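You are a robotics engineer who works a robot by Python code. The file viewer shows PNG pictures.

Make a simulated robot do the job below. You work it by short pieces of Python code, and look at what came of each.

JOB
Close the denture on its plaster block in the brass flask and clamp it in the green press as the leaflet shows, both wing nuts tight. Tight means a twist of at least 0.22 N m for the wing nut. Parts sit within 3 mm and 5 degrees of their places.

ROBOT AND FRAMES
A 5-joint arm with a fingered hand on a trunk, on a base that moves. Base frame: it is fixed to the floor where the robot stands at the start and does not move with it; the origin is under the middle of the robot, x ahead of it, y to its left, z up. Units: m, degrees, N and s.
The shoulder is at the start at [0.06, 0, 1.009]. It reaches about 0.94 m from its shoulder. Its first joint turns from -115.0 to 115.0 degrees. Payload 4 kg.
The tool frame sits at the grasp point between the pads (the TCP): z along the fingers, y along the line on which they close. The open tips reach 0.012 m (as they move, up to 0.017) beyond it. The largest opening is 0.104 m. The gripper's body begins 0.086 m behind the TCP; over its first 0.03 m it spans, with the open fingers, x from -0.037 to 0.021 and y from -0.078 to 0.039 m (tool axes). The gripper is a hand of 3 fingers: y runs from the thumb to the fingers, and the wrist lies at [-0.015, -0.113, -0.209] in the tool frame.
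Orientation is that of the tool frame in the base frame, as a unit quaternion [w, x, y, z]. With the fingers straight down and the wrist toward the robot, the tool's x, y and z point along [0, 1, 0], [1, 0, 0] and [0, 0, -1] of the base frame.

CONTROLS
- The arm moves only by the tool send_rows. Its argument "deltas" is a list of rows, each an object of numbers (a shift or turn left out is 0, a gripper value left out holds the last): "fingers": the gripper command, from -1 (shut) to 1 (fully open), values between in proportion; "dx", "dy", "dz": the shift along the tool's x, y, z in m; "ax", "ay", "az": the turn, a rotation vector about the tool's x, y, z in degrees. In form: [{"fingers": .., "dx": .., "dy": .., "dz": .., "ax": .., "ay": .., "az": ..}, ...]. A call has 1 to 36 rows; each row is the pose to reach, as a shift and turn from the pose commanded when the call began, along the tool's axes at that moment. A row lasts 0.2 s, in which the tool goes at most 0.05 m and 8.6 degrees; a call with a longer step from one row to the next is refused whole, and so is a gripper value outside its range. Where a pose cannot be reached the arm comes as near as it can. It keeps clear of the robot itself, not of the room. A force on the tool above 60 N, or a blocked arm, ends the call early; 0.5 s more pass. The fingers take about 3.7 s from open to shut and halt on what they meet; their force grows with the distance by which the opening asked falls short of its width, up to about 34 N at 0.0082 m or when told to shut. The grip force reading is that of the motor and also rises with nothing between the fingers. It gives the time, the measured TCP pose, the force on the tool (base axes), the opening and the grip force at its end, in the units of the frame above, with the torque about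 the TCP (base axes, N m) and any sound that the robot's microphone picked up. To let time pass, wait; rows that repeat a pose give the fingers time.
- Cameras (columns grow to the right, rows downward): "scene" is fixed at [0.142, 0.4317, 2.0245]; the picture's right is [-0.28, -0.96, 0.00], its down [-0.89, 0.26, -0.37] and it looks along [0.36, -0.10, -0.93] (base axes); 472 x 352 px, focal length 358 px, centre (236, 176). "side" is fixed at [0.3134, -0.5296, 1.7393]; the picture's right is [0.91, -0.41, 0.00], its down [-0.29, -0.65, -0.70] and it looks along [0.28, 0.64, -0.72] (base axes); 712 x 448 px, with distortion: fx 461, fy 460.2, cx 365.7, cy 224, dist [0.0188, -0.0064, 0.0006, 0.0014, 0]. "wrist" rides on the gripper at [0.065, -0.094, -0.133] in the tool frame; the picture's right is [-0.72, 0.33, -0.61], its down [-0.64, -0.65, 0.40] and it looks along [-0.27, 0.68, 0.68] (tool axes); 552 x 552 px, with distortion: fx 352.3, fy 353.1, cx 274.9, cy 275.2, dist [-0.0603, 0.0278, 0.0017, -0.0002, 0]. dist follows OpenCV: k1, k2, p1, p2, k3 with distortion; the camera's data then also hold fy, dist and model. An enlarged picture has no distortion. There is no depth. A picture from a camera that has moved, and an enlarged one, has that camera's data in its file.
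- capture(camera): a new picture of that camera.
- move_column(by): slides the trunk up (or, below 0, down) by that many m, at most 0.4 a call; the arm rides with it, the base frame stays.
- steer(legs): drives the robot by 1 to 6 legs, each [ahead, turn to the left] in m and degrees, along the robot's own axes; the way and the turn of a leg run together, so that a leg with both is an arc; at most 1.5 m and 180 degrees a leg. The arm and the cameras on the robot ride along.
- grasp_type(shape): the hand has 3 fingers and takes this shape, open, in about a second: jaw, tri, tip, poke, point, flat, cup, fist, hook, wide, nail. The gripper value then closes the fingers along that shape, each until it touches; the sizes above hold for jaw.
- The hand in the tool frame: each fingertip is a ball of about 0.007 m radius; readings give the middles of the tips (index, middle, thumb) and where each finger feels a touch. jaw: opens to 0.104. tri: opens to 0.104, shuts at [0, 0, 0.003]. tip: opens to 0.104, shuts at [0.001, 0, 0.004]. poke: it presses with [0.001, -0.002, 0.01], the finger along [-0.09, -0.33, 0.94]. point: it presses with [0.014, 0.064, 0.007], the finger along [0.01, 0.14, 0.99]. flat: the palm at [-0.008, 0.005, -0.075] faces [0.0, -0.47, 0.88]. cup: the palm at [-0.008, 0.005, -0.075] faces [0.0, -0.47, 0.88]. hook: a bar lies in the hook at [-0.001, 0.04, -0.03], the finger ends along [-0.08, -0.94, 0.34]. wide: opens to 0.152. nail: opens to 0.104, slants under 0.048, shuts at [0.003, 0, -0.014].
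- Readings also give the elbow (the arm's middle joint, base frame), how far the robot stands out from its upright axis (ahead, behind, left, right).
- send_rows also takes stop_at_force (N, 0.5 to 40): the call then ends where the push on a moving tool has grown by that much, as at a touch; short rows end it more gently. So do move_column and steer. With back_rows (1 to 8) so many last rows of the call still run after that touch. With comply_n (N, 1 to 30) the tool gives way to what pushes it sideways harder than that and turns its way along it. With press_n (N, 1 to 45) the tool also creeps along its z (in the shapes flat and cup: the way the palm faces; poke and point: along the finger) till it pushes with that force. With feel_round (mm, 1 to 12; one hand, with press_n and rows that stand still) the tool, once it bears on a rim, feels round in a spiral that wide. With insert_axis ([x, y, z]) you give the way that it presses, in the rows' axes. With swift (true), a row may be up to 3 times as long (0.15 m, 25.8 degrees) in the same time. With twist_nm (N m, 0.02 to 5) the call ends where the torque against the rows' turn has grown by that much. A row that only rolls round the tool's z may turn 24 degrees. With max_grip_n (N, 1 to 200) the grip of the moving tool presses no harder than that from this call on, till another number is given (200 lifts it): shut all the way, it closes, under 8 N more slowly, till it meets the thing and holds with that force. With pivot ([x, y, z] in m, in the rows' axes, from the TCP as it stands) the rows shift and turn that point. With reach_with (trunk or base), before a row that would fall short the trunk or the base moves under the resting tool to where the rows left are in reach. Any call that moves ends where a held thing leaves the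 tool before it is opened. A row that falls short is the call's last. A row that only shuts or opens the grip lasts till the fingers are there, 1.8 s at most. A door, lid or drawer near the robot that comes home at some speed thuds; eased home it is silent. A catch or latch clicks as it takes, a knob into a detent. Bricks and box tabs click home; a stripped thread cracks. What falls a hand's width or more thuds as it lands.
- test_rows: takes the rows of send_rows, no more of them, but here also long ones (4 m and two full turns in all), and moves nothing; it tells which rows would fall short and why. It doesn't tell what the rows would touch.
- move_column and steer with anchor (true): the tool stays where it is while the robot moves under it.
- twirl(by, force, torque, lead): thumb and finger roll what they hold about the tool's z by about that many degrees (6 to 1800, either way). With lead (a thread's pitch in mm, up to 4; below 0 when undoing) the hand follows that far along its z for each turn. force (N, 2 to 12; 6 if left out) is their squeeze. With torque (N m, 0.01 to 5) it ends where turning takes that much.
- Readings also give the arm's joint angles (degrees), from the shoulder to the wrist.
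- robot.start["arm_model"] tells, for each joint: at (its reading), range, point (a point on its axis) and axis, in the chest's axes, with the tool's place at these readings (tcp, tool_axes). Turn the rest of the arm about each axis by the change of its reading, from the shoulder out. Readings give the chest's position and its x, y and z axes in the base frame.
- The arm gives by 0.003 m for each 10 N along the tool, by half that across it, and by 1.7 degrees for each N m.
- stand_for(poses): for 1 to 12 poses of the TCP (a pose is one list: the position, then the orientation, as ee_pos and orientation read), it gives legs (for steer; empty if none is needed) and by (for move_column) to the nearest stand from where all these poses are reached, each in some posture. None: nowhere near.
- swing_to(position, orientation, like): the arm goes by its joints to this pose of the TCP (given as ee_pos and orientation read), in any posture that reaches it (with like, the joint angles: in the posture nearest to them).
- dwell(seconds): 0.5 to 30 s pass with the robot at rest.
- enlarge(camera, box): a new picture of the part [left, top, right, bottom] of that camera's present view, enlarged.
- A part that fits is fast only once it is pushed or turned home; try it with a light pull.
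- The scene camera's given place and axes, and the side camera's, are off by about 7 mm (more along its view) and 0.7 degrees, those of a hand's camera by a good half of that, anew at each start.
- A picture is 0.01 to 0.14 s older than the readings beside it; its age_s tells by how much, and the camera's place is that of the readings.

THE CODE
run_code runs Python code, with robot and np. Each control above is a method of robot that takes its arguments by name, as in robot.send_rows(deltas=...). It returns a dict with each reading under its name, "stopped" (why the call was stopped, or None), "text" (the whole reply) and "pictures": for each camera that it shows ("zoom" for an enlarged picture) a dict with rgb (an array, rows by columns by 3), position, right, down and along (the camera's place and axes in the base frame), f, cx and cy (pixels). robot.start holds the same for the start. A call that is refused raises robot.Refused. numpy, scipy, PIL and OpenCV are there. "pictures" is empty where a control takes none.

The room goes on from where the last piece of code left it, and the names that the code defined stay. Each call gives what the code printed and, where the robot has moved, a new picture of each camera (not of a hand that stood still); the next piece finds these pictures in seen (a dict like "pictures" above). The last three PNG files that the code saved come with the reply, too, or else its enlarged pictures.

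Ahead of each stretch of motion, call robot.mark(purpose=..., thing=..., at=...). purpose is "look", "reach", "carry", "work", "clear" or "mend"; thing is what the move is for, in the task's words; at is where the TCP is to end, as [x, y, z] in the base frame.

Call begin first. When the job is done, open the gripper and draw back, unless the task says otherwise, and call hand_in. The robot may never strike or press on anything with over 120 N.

Request:
begin()

```text
The code runs in /workdir/runs/start0.
time: 0.0
ee_pos: [0.3909, -0.1977, 1.0199]
orientation: [-0.002, 0.883, 0.469, 0.003]
wrist_force: [-0.4, -0.6, -0.3]
torque: [-0.02, 0.02, 0.01]
width: 0.1035
grasp_force: 0.1
shape: jaw
fingertips: [[0.0052, 0.0576, 0.0041], [-0.0114, 0.0595, 0.0041], [0.0, -0.0594, 0.0021]]
joint angles: [33.3, -17.5, 0.0, 132.4, 0.0, 28.0, 0.9]
elbow: [0.0049, 0.0375, 1.3439]
trunk travel left (down, up): [-0.522, 0.468]
robot x, y, heading: [0.0013, -0.0017, 0.0]
stands out: [0.453, 0.286, 0.326, 0.326]
chest position: [-0.0006, 0.0016, 1.009]
chest axes: [[1.0, 0.0, 0.0], [0.0, 1.0, -0.0001], [0.0, 0.0001, 1.0]]
at 0 s; pictures: scene, wrist, side
```

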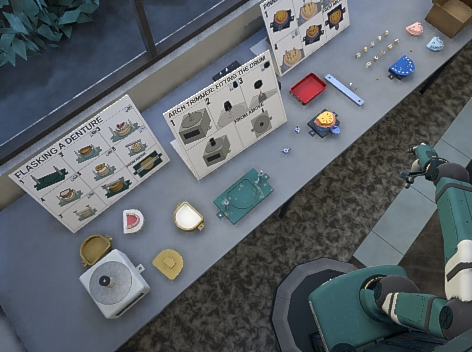

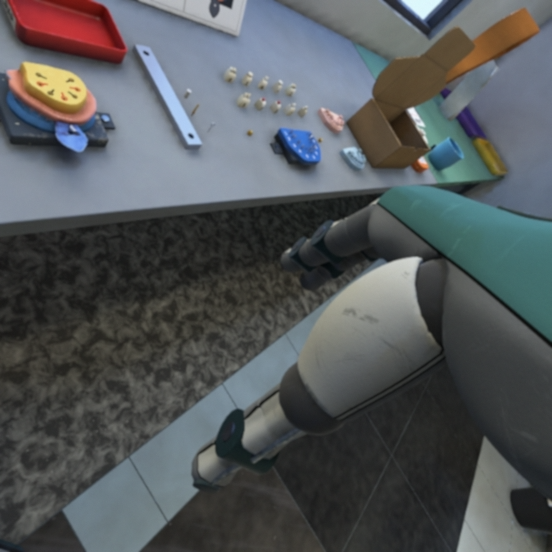

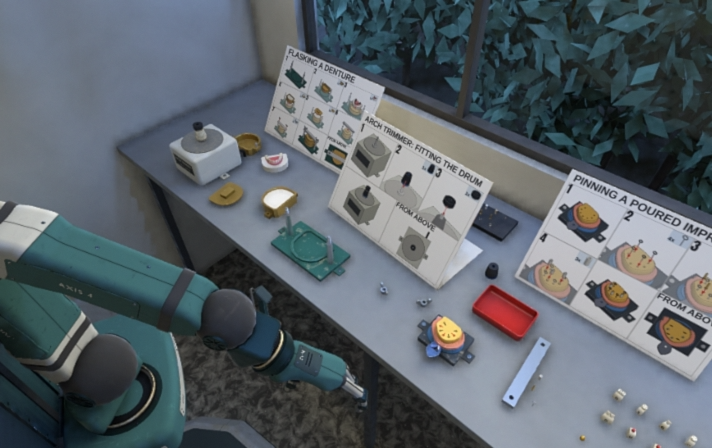

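```python
from PIL import Image
import json
def save(r,name,cam='zoom',scale=1):
    p=r['pictures'][cam] if 'pictures' in r else r
    im=Image.fromarray(p['rgb'])
    if scale!=1: im=im.resize((int(im.width*scale),int(im.height*scale)),Image.LANCZOS)
    im.save(name); return p
r=robot.enlarge(camera='scene',box=[0,85,180,240]); z1=save(r,'a.png'); print({k:v for k,v in z1.items() if k!='rgb'}, z1['rgb'].shape)
r=robot.enlarge(camera='side',box=[255,35,395,180]); z2=save(r,'b.png')
r=robot.enlarge(camera='scene',box=[60,130,310,330]); z3=save(r,'c.png')
print(r['text'])
print(robot.start.keys())
print(robot.start['arm_model'])
```

```text
{'position': array([0.142 , 0.4317, 2.0245]), 'right': array([-0.2795, -0.9601,  0.    ]), 'down': array([-0.8905,  0.2593, -0.3739]), 'along': array([ 0.3589, -0.1045, -0.9275]), 'f': 812.0, 'cx': 535.9, 'cy': 206.7, 'age_s': 0.034} (352, 472, 3)
1.76 times; it has an f, cx and cy of its own
dict_keys(['stopped', 'text', 'time', 'ee_pos', 'orientation', 'wrist_force', 'torque', 'width', 'grasp_force', 'shape', 'fingertips', 'joint angles', 'elbow', 'trunk travel left (down, up)', 'robot x, y, heading', 'stands out', 'chest position', 'chest axes', 'pictures', 'arm_model'])
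{'at': [33.33, -17.45, 0.0, 132.43, 0.0, 28.03, 0.86], 'range': [[-112.0, 112.0], [-18.0, 155.0], [0.0, 0.0], [2.0, 147.0], [0.0, 0.0], [-115.0, 115.0], [-172.0, 172.0]], 'point': [[0.06, -0.0001, -0.0999], [0.06, -0.0001, 0.0001], [0.0345, 0.0167, 0.0972], [0.0048, 0.0363, 0.335], [0.1039, -0.0289, 0.321], [0.2865, -0.149, 0.2192], [0.3217, -0.1722, 0.1633]], 'axis': [[0.0, 0.0001, -1.0], [0.5494, 0.8355, 0.0], [0.0, 0.0, 0.0], [0.5494, 0.8355, 0.0], [0.0, 0.0, 0.0], [0.5494, 0.8355, 0.0], [0.5028, -0.3306, -0.7987]], 'slides': [False, False, False, False, False, False, False], 'tcp': [0.3901, -0.1984, 0.0101], 'tool_axes': [[0.5594, 0.8289, 0.0091], [0.8289, -0.5594, -0.0002], [0.0049, 0.0076, -1.0]]}
at 0 s; pictures: a.png, b.png, c.png
```

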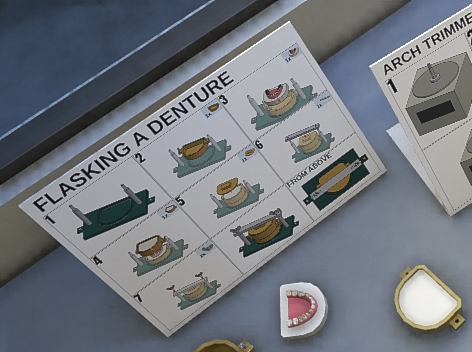

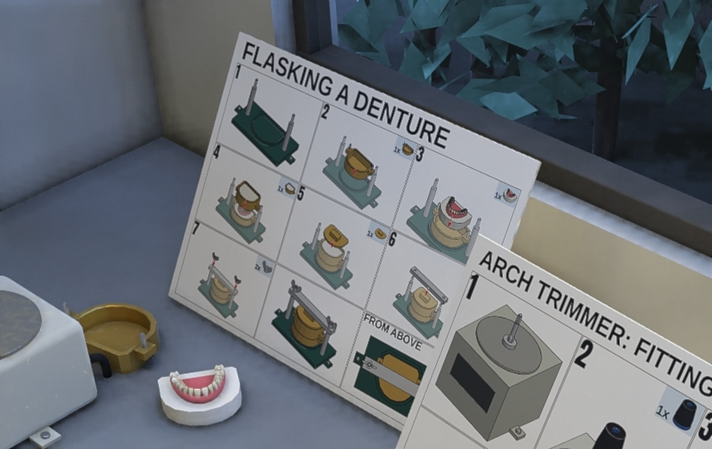

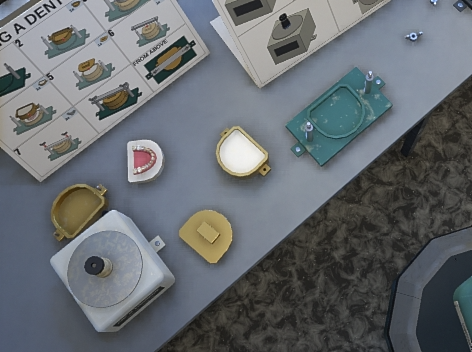

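```python
def zoom(cam,cx,cy,k=6):
    W,H={'scene':(472,352),'side':(712,448),'wrist':(552,552)}[cam]
    w,h=W/k,H/k
    l=min(max(cx-w/2,0),W-w); t=min(max(cy-h/2,0),H-h)
    r=robot.enlarge(camera=cam,box=[l,t,l+w,t+h])
    return r['pictures']['zoom']
def tile(ps,name,cols=2,scale=1):
    ims=[p['rgb'] if isinstance(p,dict) else p for p in ps]
    h=max(i.shape[0] for i in ims); w=max(i.shape[1] for i in ims)
    rows=(len(ims)+cols-1)//cols
    out=np.zeros((rows*h,cols*w,3),np.uint8)
    for n,i in enumerate(ims):
        out[(n//cols)*h:(n//cols)*h+i.shape[0],(n%cols)*w:(n%cols)*w+i.shape[1]]=i
    im=Image.fromarray(out)
    if scale!=1: im=im.resize((int(im.width*scale),int(im.height*scale)),Image.LANCZOS)
    im.save(name)
tile([zoom('scene',x,y,8) for x,y in [(46,176),(85,150),(122,125),(68,195)]],'a.png',scale=1.5)
tile([zoom('scene',x,y,8) for x,y in [(105,170),(139,145),(85,212),(118,187)]],'b.png',scale=1.5)
tile([zoom('scene',147,163,8),zoom('side',310,85,6),zoom('side',340,110,6),zoom('side',310,135,6)],'c.png',scale=1.3)
```

```text
at 0 s; pictures: a.png, b.png, c.png
```

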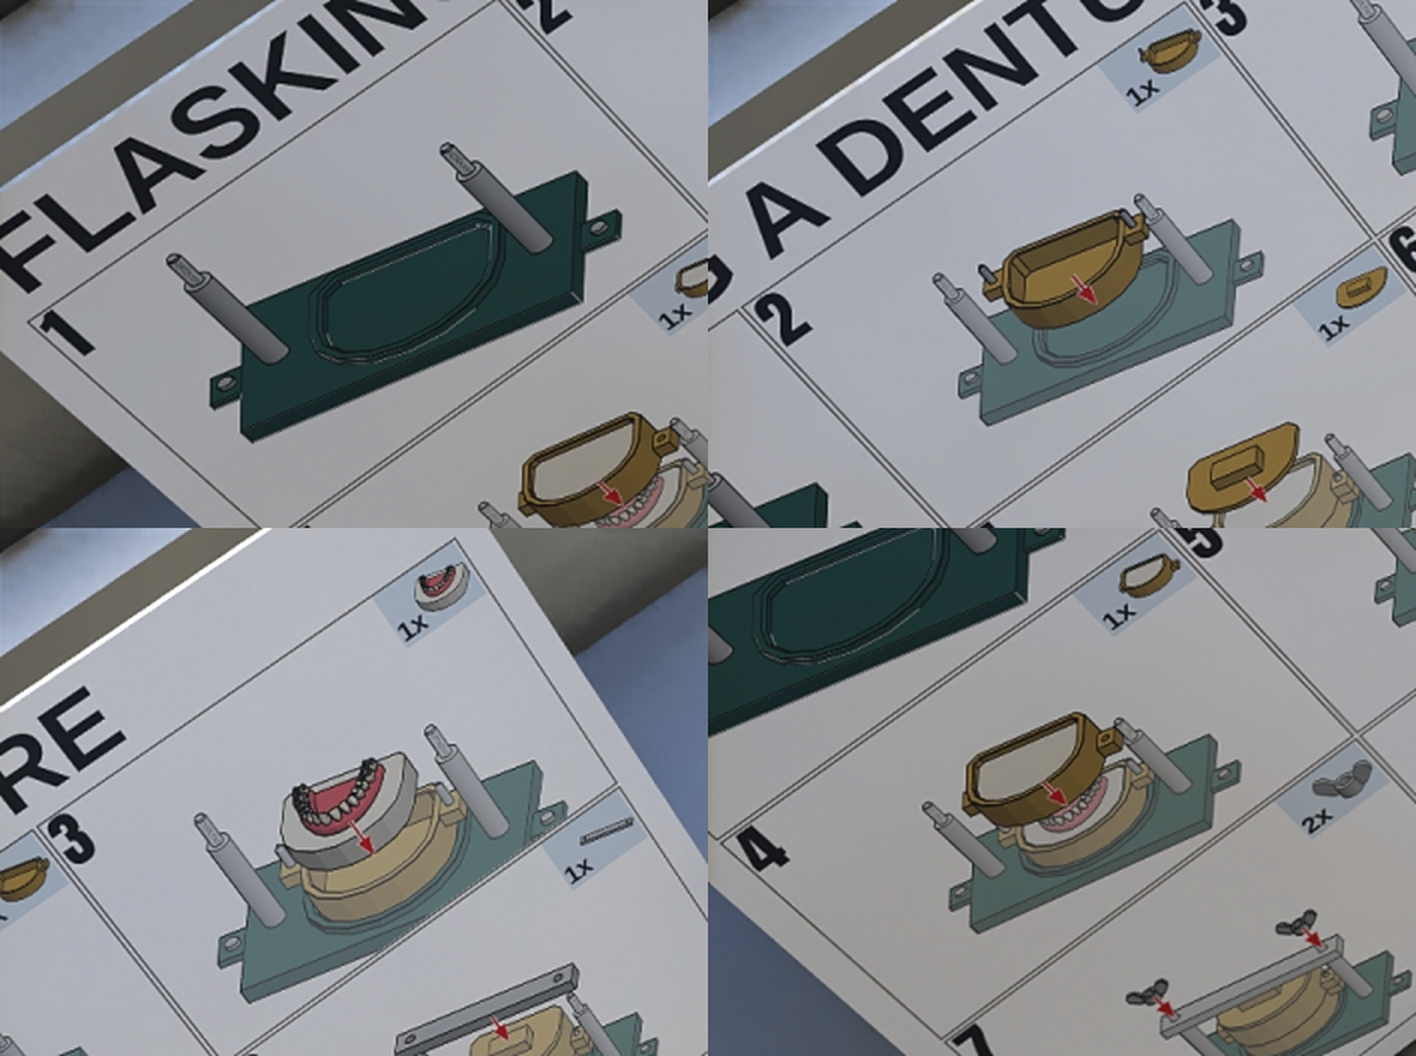

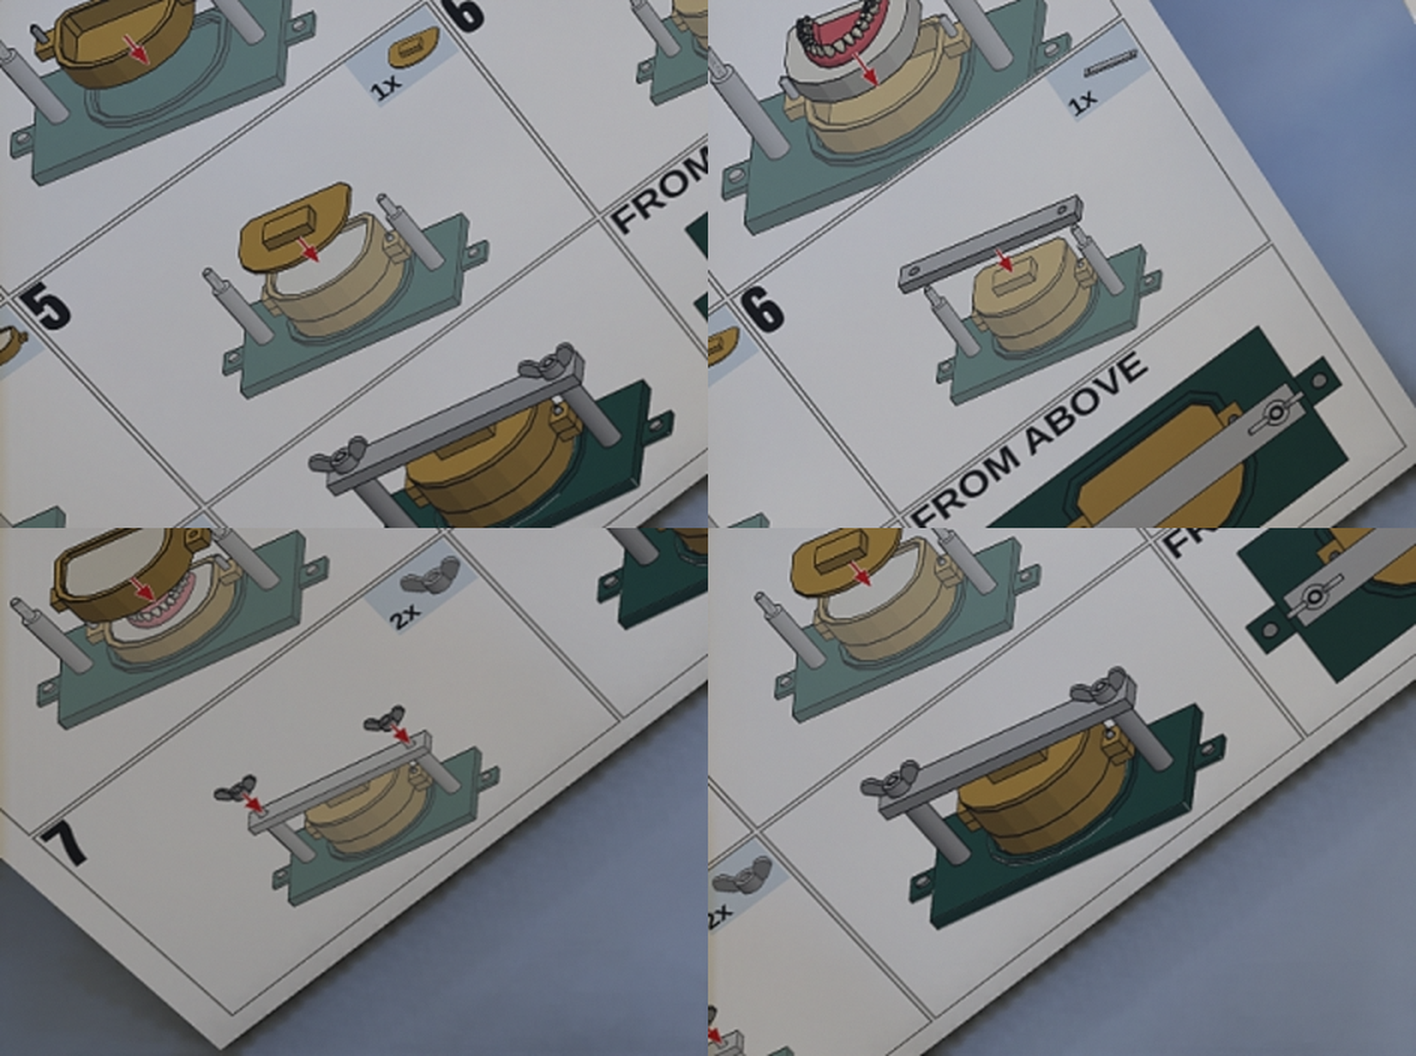

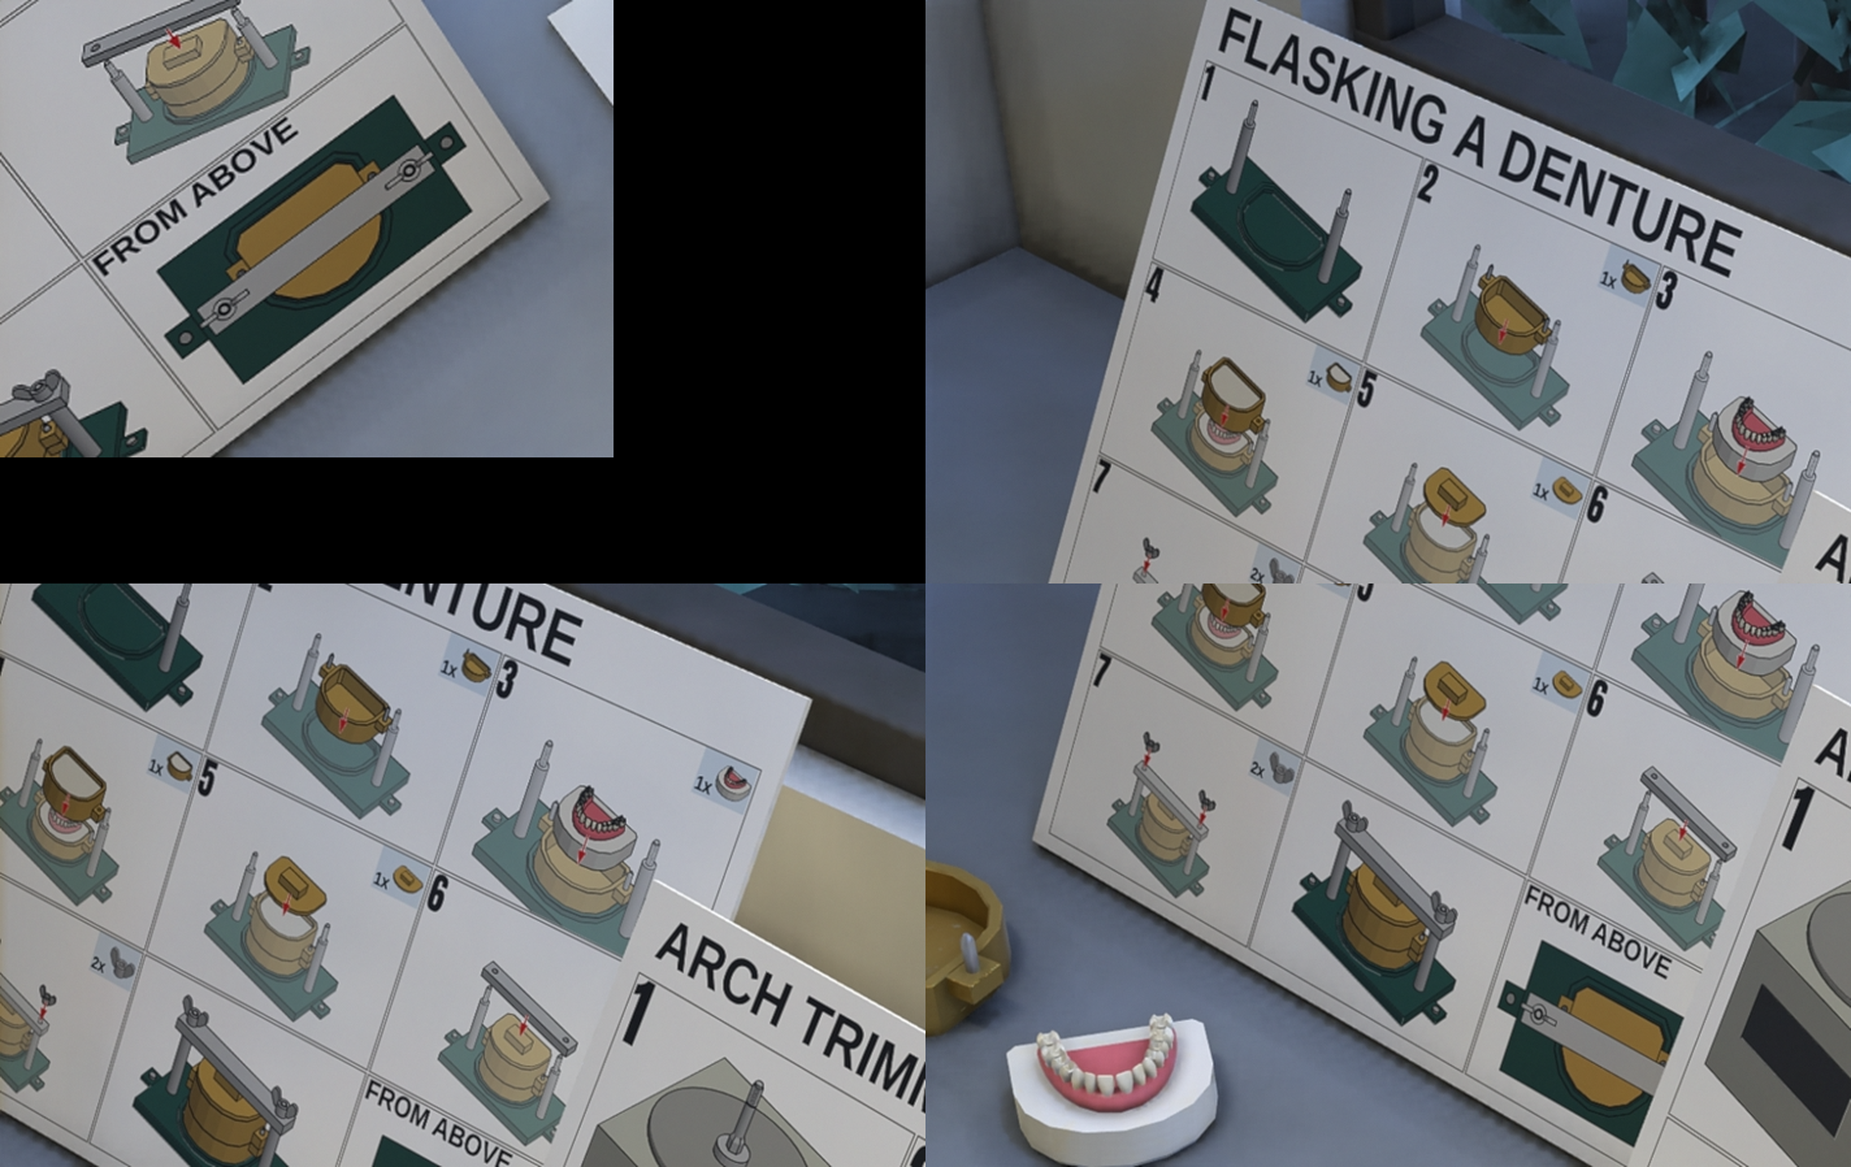

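```python
Z={}
for n,(x,y) in dict(press=(243,197),low=(97,250),dent=(133,221),ring=(188,216),lid=(168,264),bar=(344,89),nuts=(291,140)).items():
    Z['sc_'+n]=zoom('scene',x,y,6)
for n,(x,y) in dict(press=(311,244),low=(247,146),dent=(274,162),ring=(280,202),lid=(227,194),bar=(526,372),nuts=(403,295)).items():
    Z['si_'+n]=zoom('side',x,y,6 if n not in('press','bar') else 5.5)
tile([Z['sc_'+n] for n in ['press','low','dent','ring']],'a.png',scale=2)
tile([Z['si_'+n] for n in ['press','low','dent','ring']],'b.png',scale=1.4)
tile([Z['sc_lid'],Z['si_lid'],Z['sc_bar'],Z['si_bar'],Z['sc_nuts'],Z['si_nuts']],'c.png',scale=1.3)
```

```text
at 0 s; pictures: a.png, b.png, c.png
```

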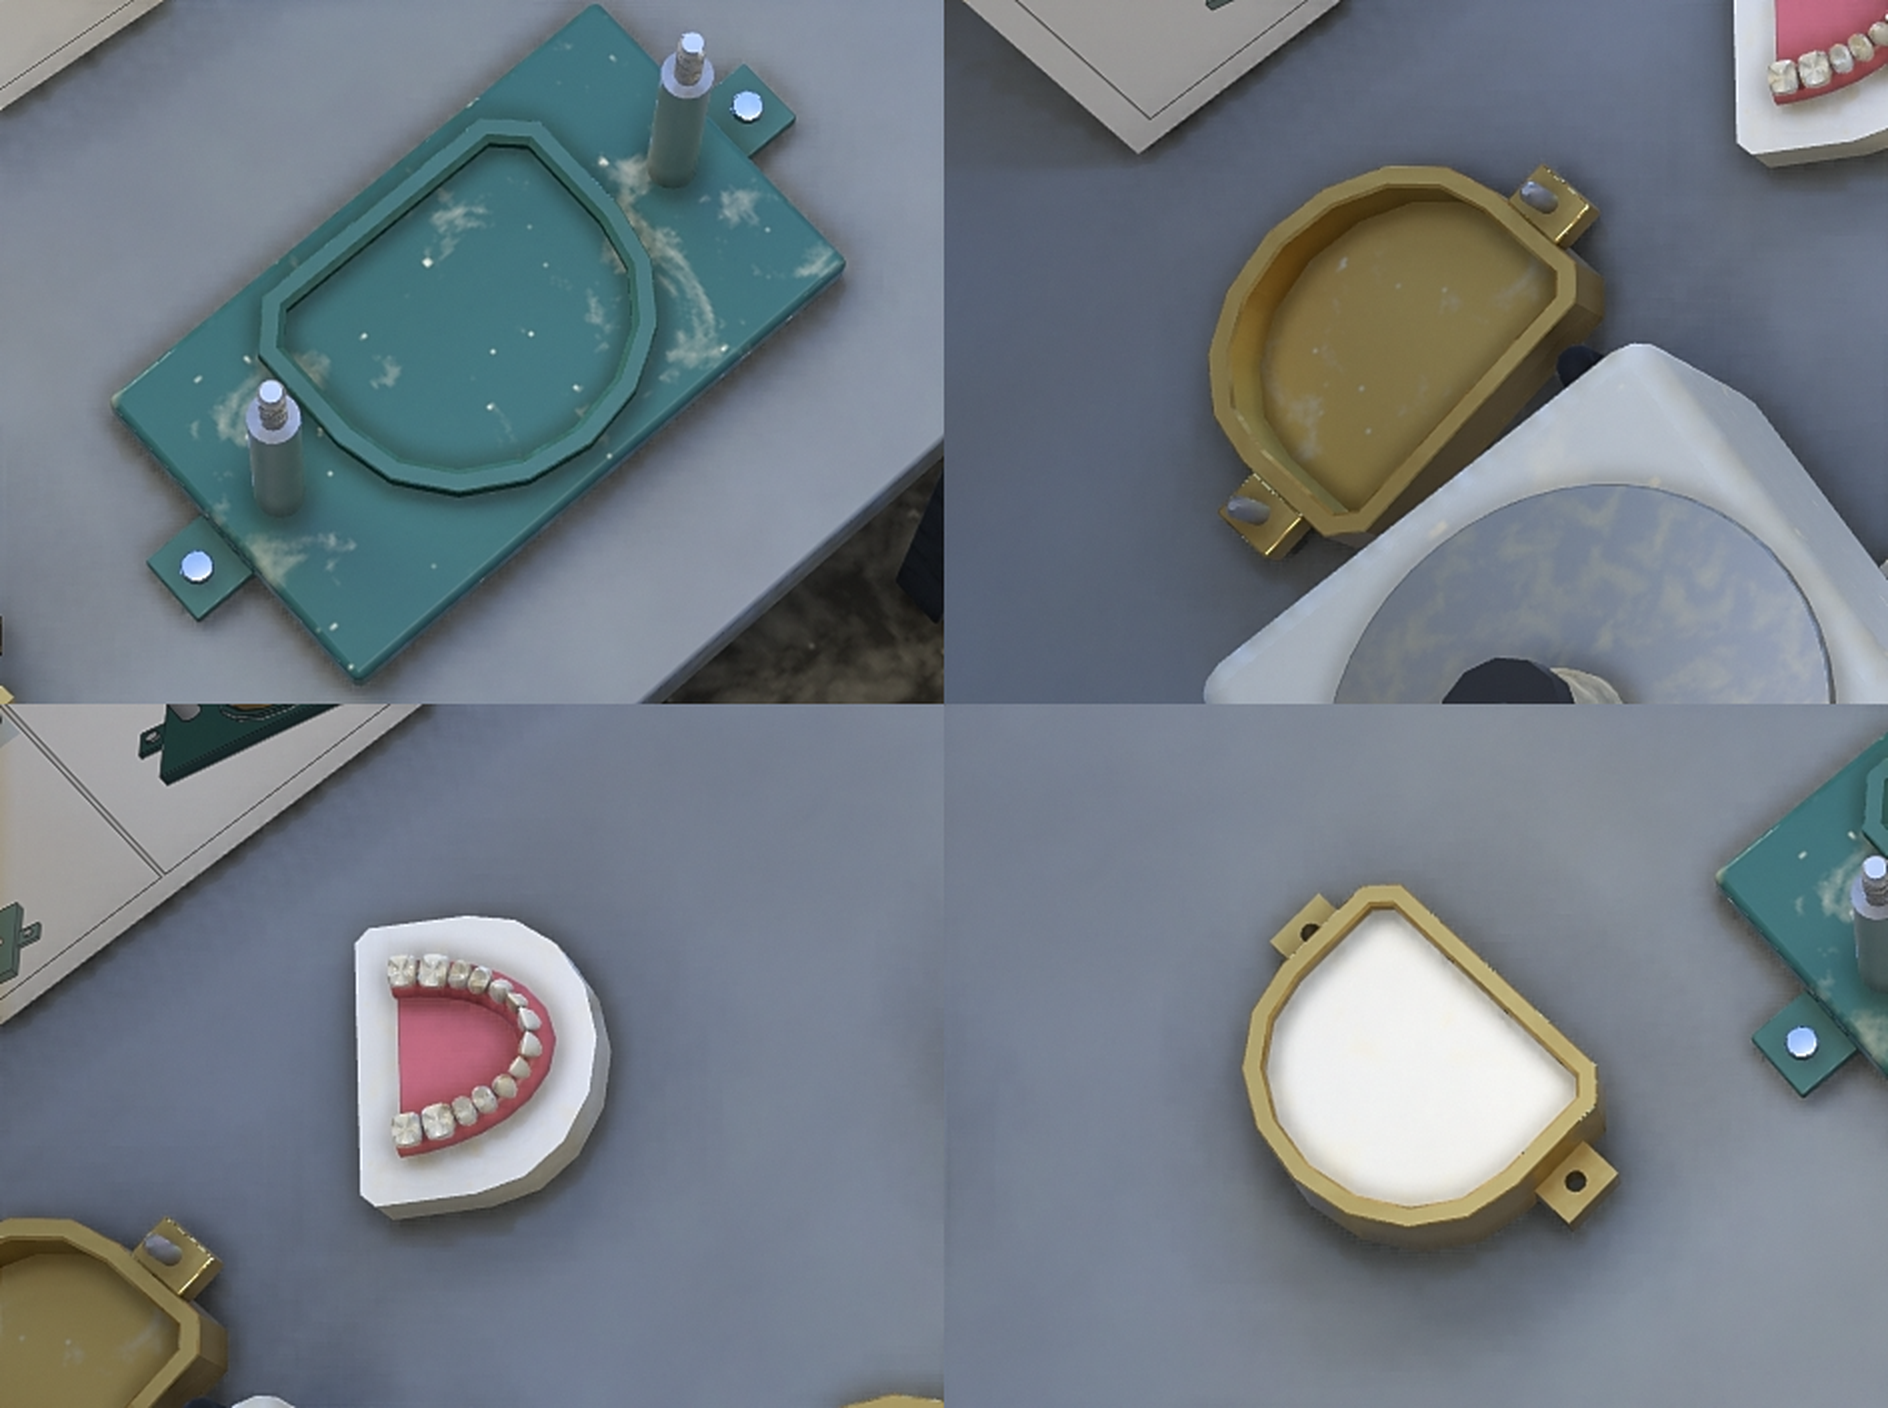

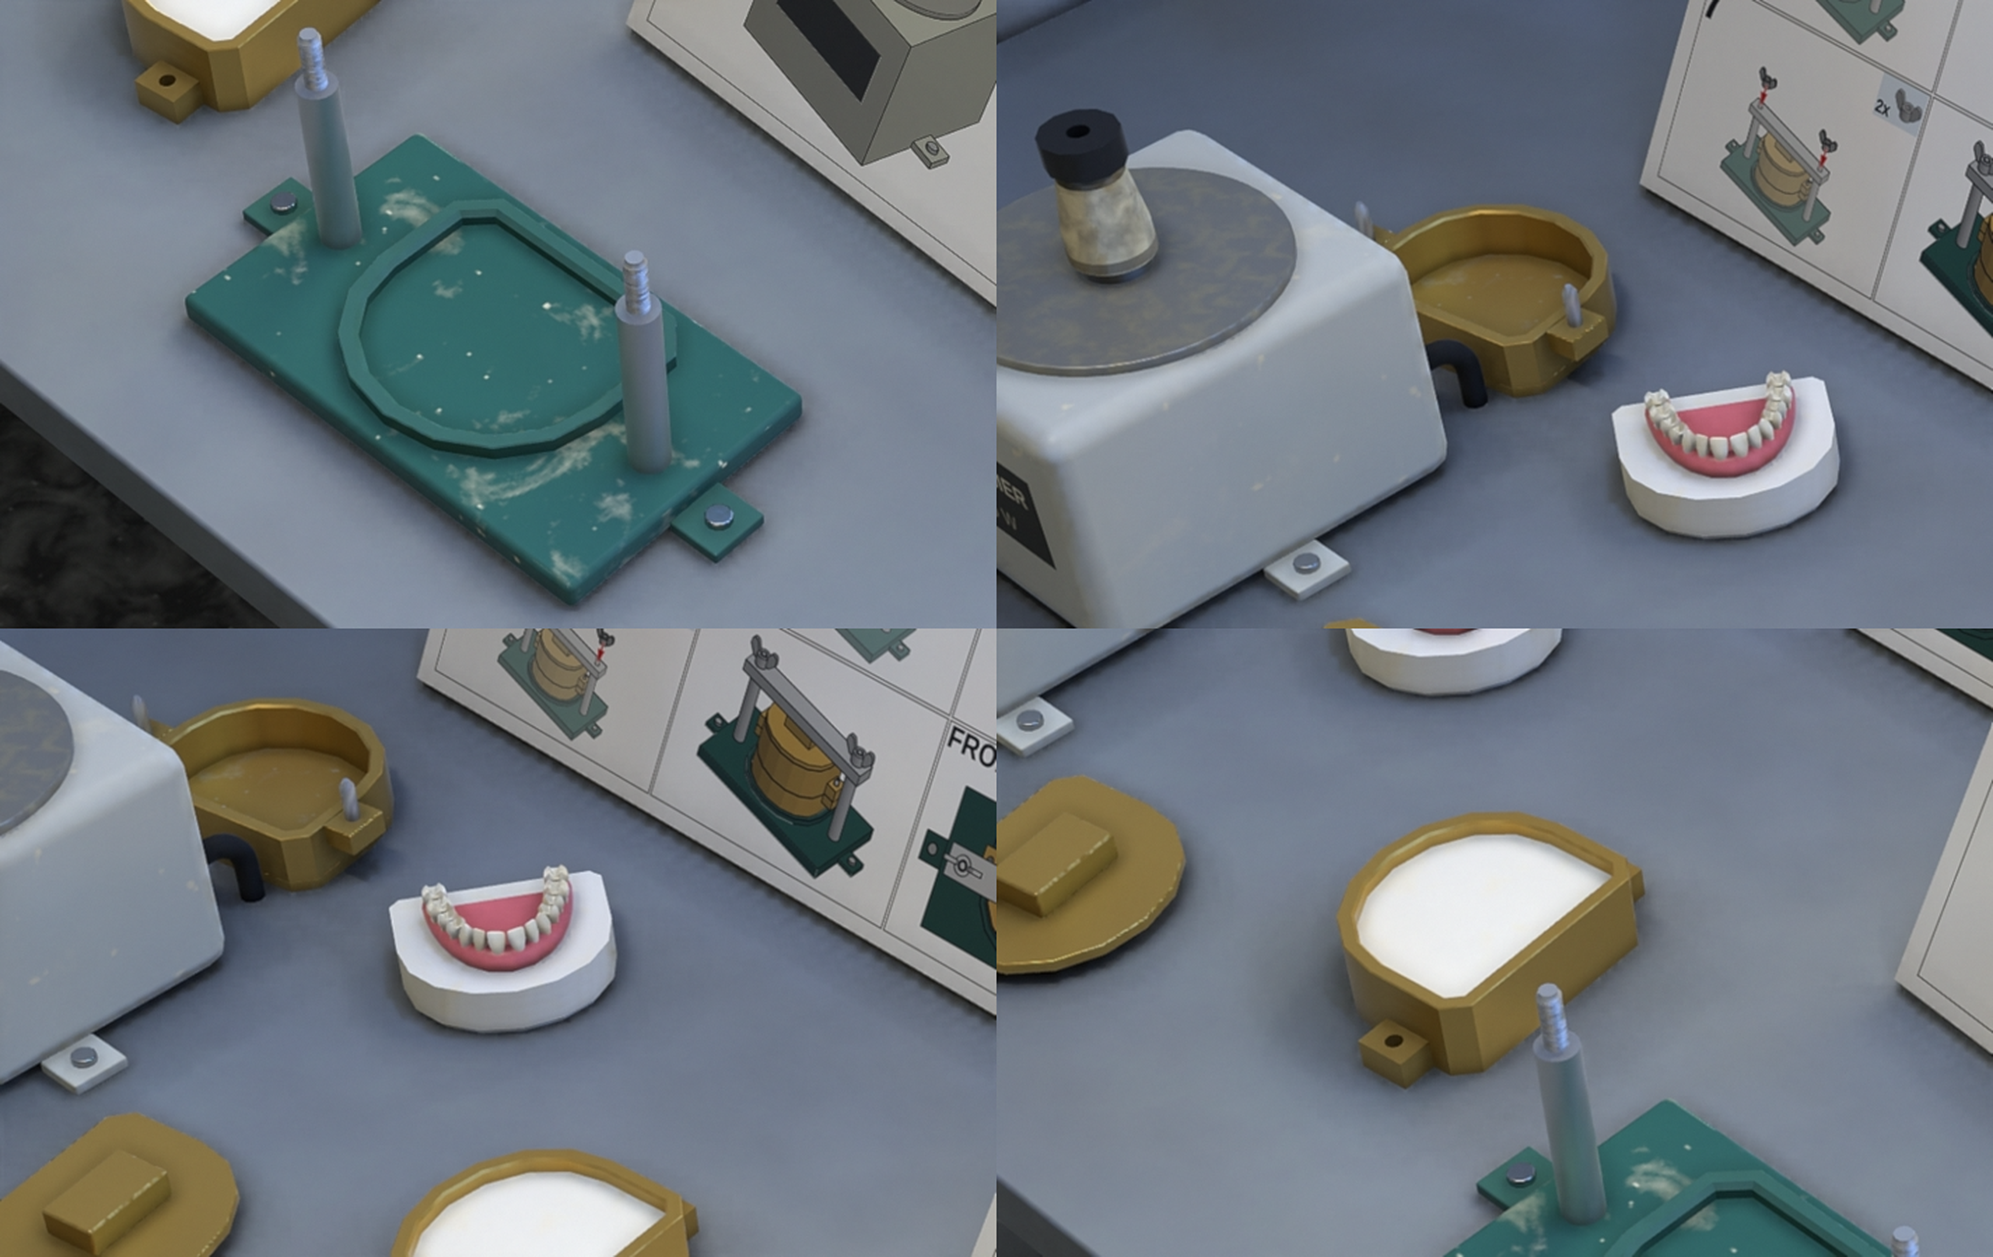

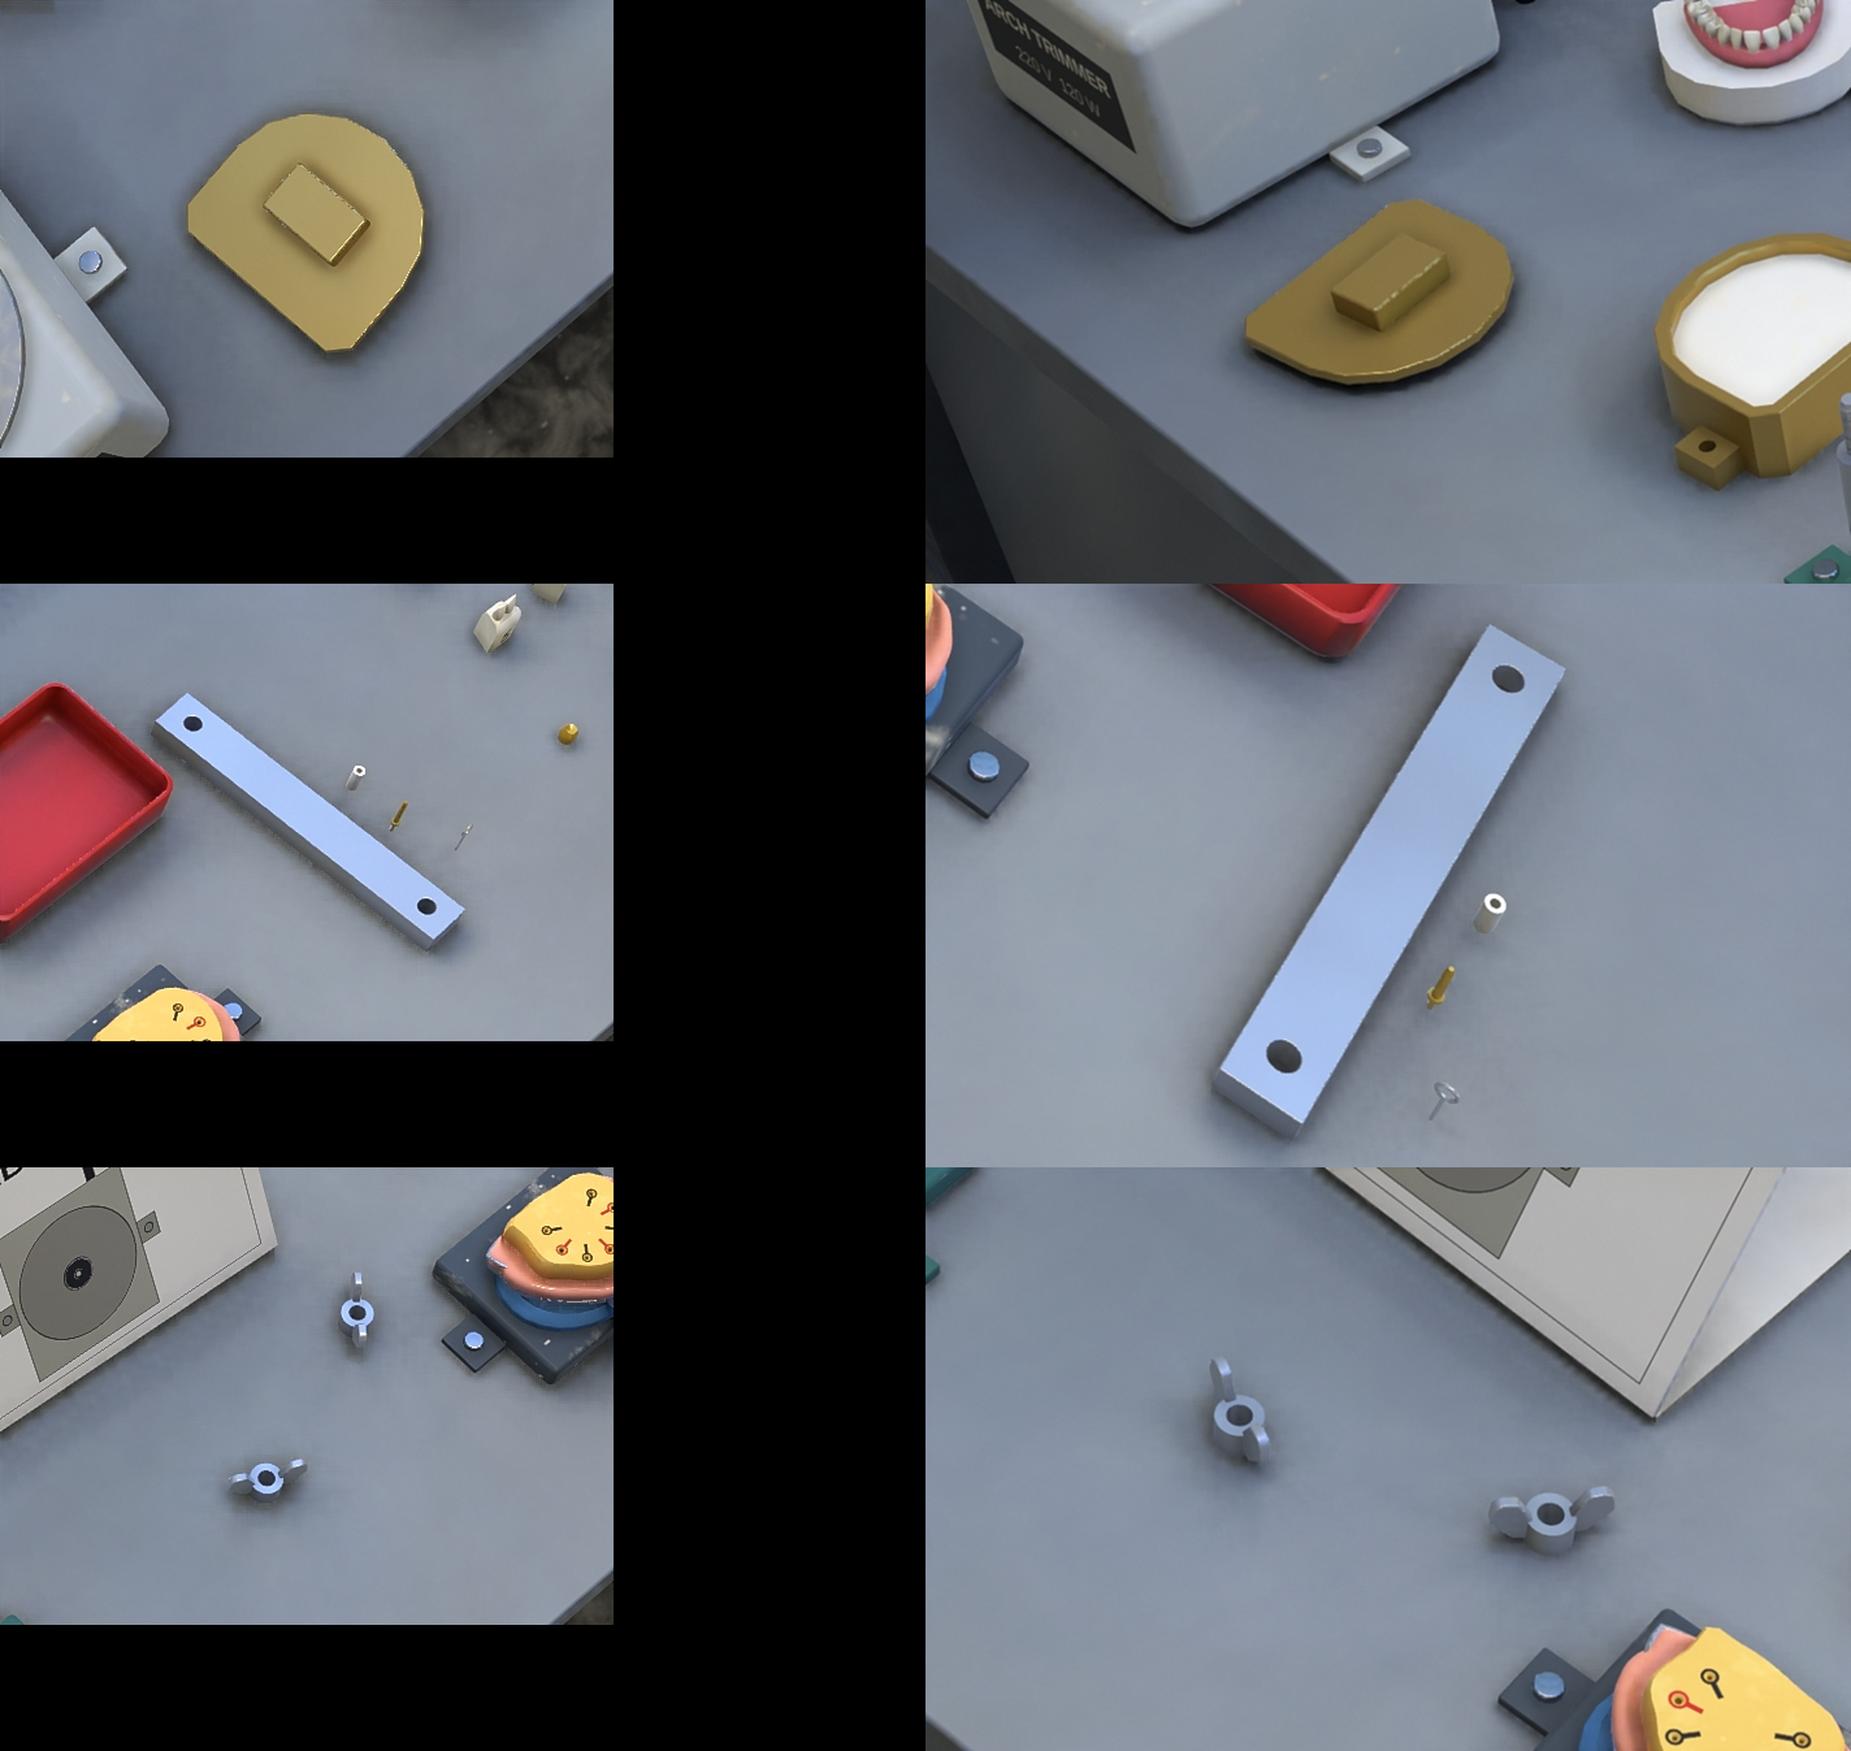

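```python
from scipy.spatial.transform import Rotation as Rot
from scipy.optimize import least_squares
np.set_printoptions(precision=4,suppress=True,linewidth=150)
def ray0(p,u,v):
    d=np.array(p['right'])*(u-p['cx'])/p['f']+np.array(p['down'])*(v-p['cy'])/p.get('fy',p['f'])+np.array(p['along'])
    return np.array(p['position']),d/np.linalg.norm(d)
def tri(rays):
    A=np.zeros((3,3));b=np.zeros(3)
    for o,d in rays:
        M=np.eye(3)-np.outer(d,d);A+=M;b+=M@o
    X=np.linalg.solve(A,b)
    return X,[np.linalg.norm(np.cross(X-o,d)) for o,d in rays]
OBS=[] # (name, cam, pic, u, v)
def add(cam,pic,pts,scale=1,off=(0,0)):
    for n,(u,v) in pts.items():
        OBS.append((n,cam,pic,(u+.5)/scale-.5-off[0],(v+.5)/scale-.5-off[1]))
add('scene',Z['sc_press'],dict(postL=(271,391),postR=(692,42),scrL=(197,566),scrR=(748,105)),2)
add('side',Z['si_press'],dict(postL=(309,35),postR=(635,258),scrL=(283,202),scrR=(719,515)),1.4)
add('scene',Z['sc_ring'],dict(ringH1=(1575,1181)),2,(472,352))
add('side',Z['si_ring'],dict(ringH1=(1394,1041)),1.4,(712,448))
add('scene',Z['sc_low'],dict(pinR=(1528,189),pinL=(1234,507)),2,(472,0))
add('side',Z['si_low'],dict(pinR=(1569,286),pinL=(1360,203),scrT=(1306,562)),1.4,(712,0))
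add('scene',Z['sc_lid'],dict(scrT=(90,262)),1.3)
add('scene',Z['sc_bar'],dict(barF=(192.5,723),barN=(426.5,906)),1.3,(0,448))
add('side',Z['si_bar'],dict(barF=(1508,678),barN=(1284,1056),scrB=(984,765)),1.3,(712,448))
add('scene',Z['sc_nuts'],dict(nut1=(266.5,1478),nut2=(357,1312),scrA=(474,1340)),1.3,(0,896))
add('side',Z['si_nuts'],dict(nut1=(1239,1415),nut2=(1550,1514),scrA=(1549,1685)),1.3,(712,896))
for n in dict.fromkeys(o[0] for o in OBS):
    rs=[ray0(o[2],o[3],o[4]) for o in OBS if o[0]==n]
    if len(rs)>1: print(n,*tri(rs))
for k in Z: print(k,Z[k]['rgb'].shape,Z[k]['f'],Z[k]['cx'],Z[k]['cy'])
W0=[zoom('wrist',165,95,4),zoom('wrist',69,100,4),zoom('wrist',310,260,4),zoom('wrist',230,450,4)]
tile(W0,'a.png',scale=1.5)
print({k:v for k,v in W0[0].items() if k!='rgb'})
print({k:v for k,v in robot.start['pictures']['wrist'].items() if k!='rgb'})
H0=[zoom('scene',420,170,6),zoom('side',340,380,6)]
tile(H0+[zoom('scene',350,270,2),zoom('side',200,330,2)],'b.png',scale=1.4)
```

```text
postL [0.4898 0.3592 0.9031] [np.float64(0.01212200743377218), np.float64(0.012122007433772031)]
postR [0.5556 0.2175 0.903 ] [np.float64(0.012651678991633754), np.float64(0.012651678991633634)]
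scrL [0.4763 0.3878 0.7992] [np.float64(0.013088427220286667), np.float64(0.013088427220286645)]
scrR [0.5692 0.1875 0.7994] [np.float64(0.013708650117857882), np.float64(0.013708650117857976)]
ringH1 [0.4536 0.4618 0.8035] [np.float64(0.012767011362861512), np.float64(0.01276701136286129)]
pinR [0.5024 0.7751 0.8342] [np.float64(0.011453294357804854), np.float64(0.011453294357804678)]
pinL [0.4387 0.8651 0.8336] [np.float64(0.010698190145759665), np.float64(0.010698190145759788)]
scrT [0.3743 0.6924 0.7986] [np.float64(0.011941631495549283), np.float64(0.011941631495549294)]
barF [ 0.9135 -0.1985  0.7984] [np.float64(0.014839132261039212), np.float64(0.014839132261039552)]
barN [ 0.7726 -0.2717  0.8001] [np.float64(0.01484217052783571), np.float64(0.014842170527835798)]
nut1 [0.6469 0.0836 0.8008] [np.float64(0.013688527293552476), np.float64(0.01368852729355238)]
nut2 [0.7207 0.0105 0.7999] [np.float64(0.014189496843937945), np.float64(0.014189496843937624)]
scrA [ 0.6919 -0.0417  0.7955] [np.float64(0.014030128268273247), np.float64(0.01403012826827361)]
sc_press (352, 472, 3) 2147.2 194.0 49.9
sc_low (352, 472, 3) 2147.2 1070.7 -268.4
sc_dent (352, 472, 3) 2147.2 854.5 -94.2
sc_ring (352, 472, 3) 2147.2 524.2 -64.2
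sc_lid (352, 472, 3) 2147.2 644.3 -352.4
sc_bar (352, 472, 3) 2147.2 -412.5 698.4
sc_nuts (352, 472, 3) 2147.2 -94.3 392.2
si_press (449, 712, 3) 2537.2 656.9 114.2
si_low (449, 712, 3) 2770.2 1068.5 693.6
si_dent (449, 712, 3) 2770.2 906.8 597.6
si_ring (449, 712, 3) 2768.6 870.3 356.8
si_lid (449, 712, 3) 2770.2 1188.4 405.1
si_bar (449, 712, 3) 2544.3 -522.7 -589.3
si_nuts (449, 712, 3) 2770.5 132.4 -202.2
{'position': array([ 0.3468, -0.0939,  1.1511]), 'right': array([-0.1353, -0.7825,  0.6077]), 'down': array([-0.8976, -0.1629, -0.4097]), 'along': array([ 0.4196, -0.6009, -0.6803]), 'f': 1334.9, 'cx': 704.3, 'cy': 975.9, 'age_s': 0.03}
{'position': array([ 0.3468, -0.0939,  1.1511]), 'right': array([-0.1353, -0.7825,  0.6077]), 'down': array([-0.8976, -0.1629, -0.4097]), 'along': array([ 0.4196, -0.6009, -0.6803]), 'f': 352.3, 'cx': 274.9, 'cy': 275.2, 'fy': 353.1, 'dist': array([-0.0603,  0.0278,  0.0017, -0.0002,  0.    ]), 'model': 'radial', 'age_s': 0.03}
at 0 s; pictures: a.png, b.png
```

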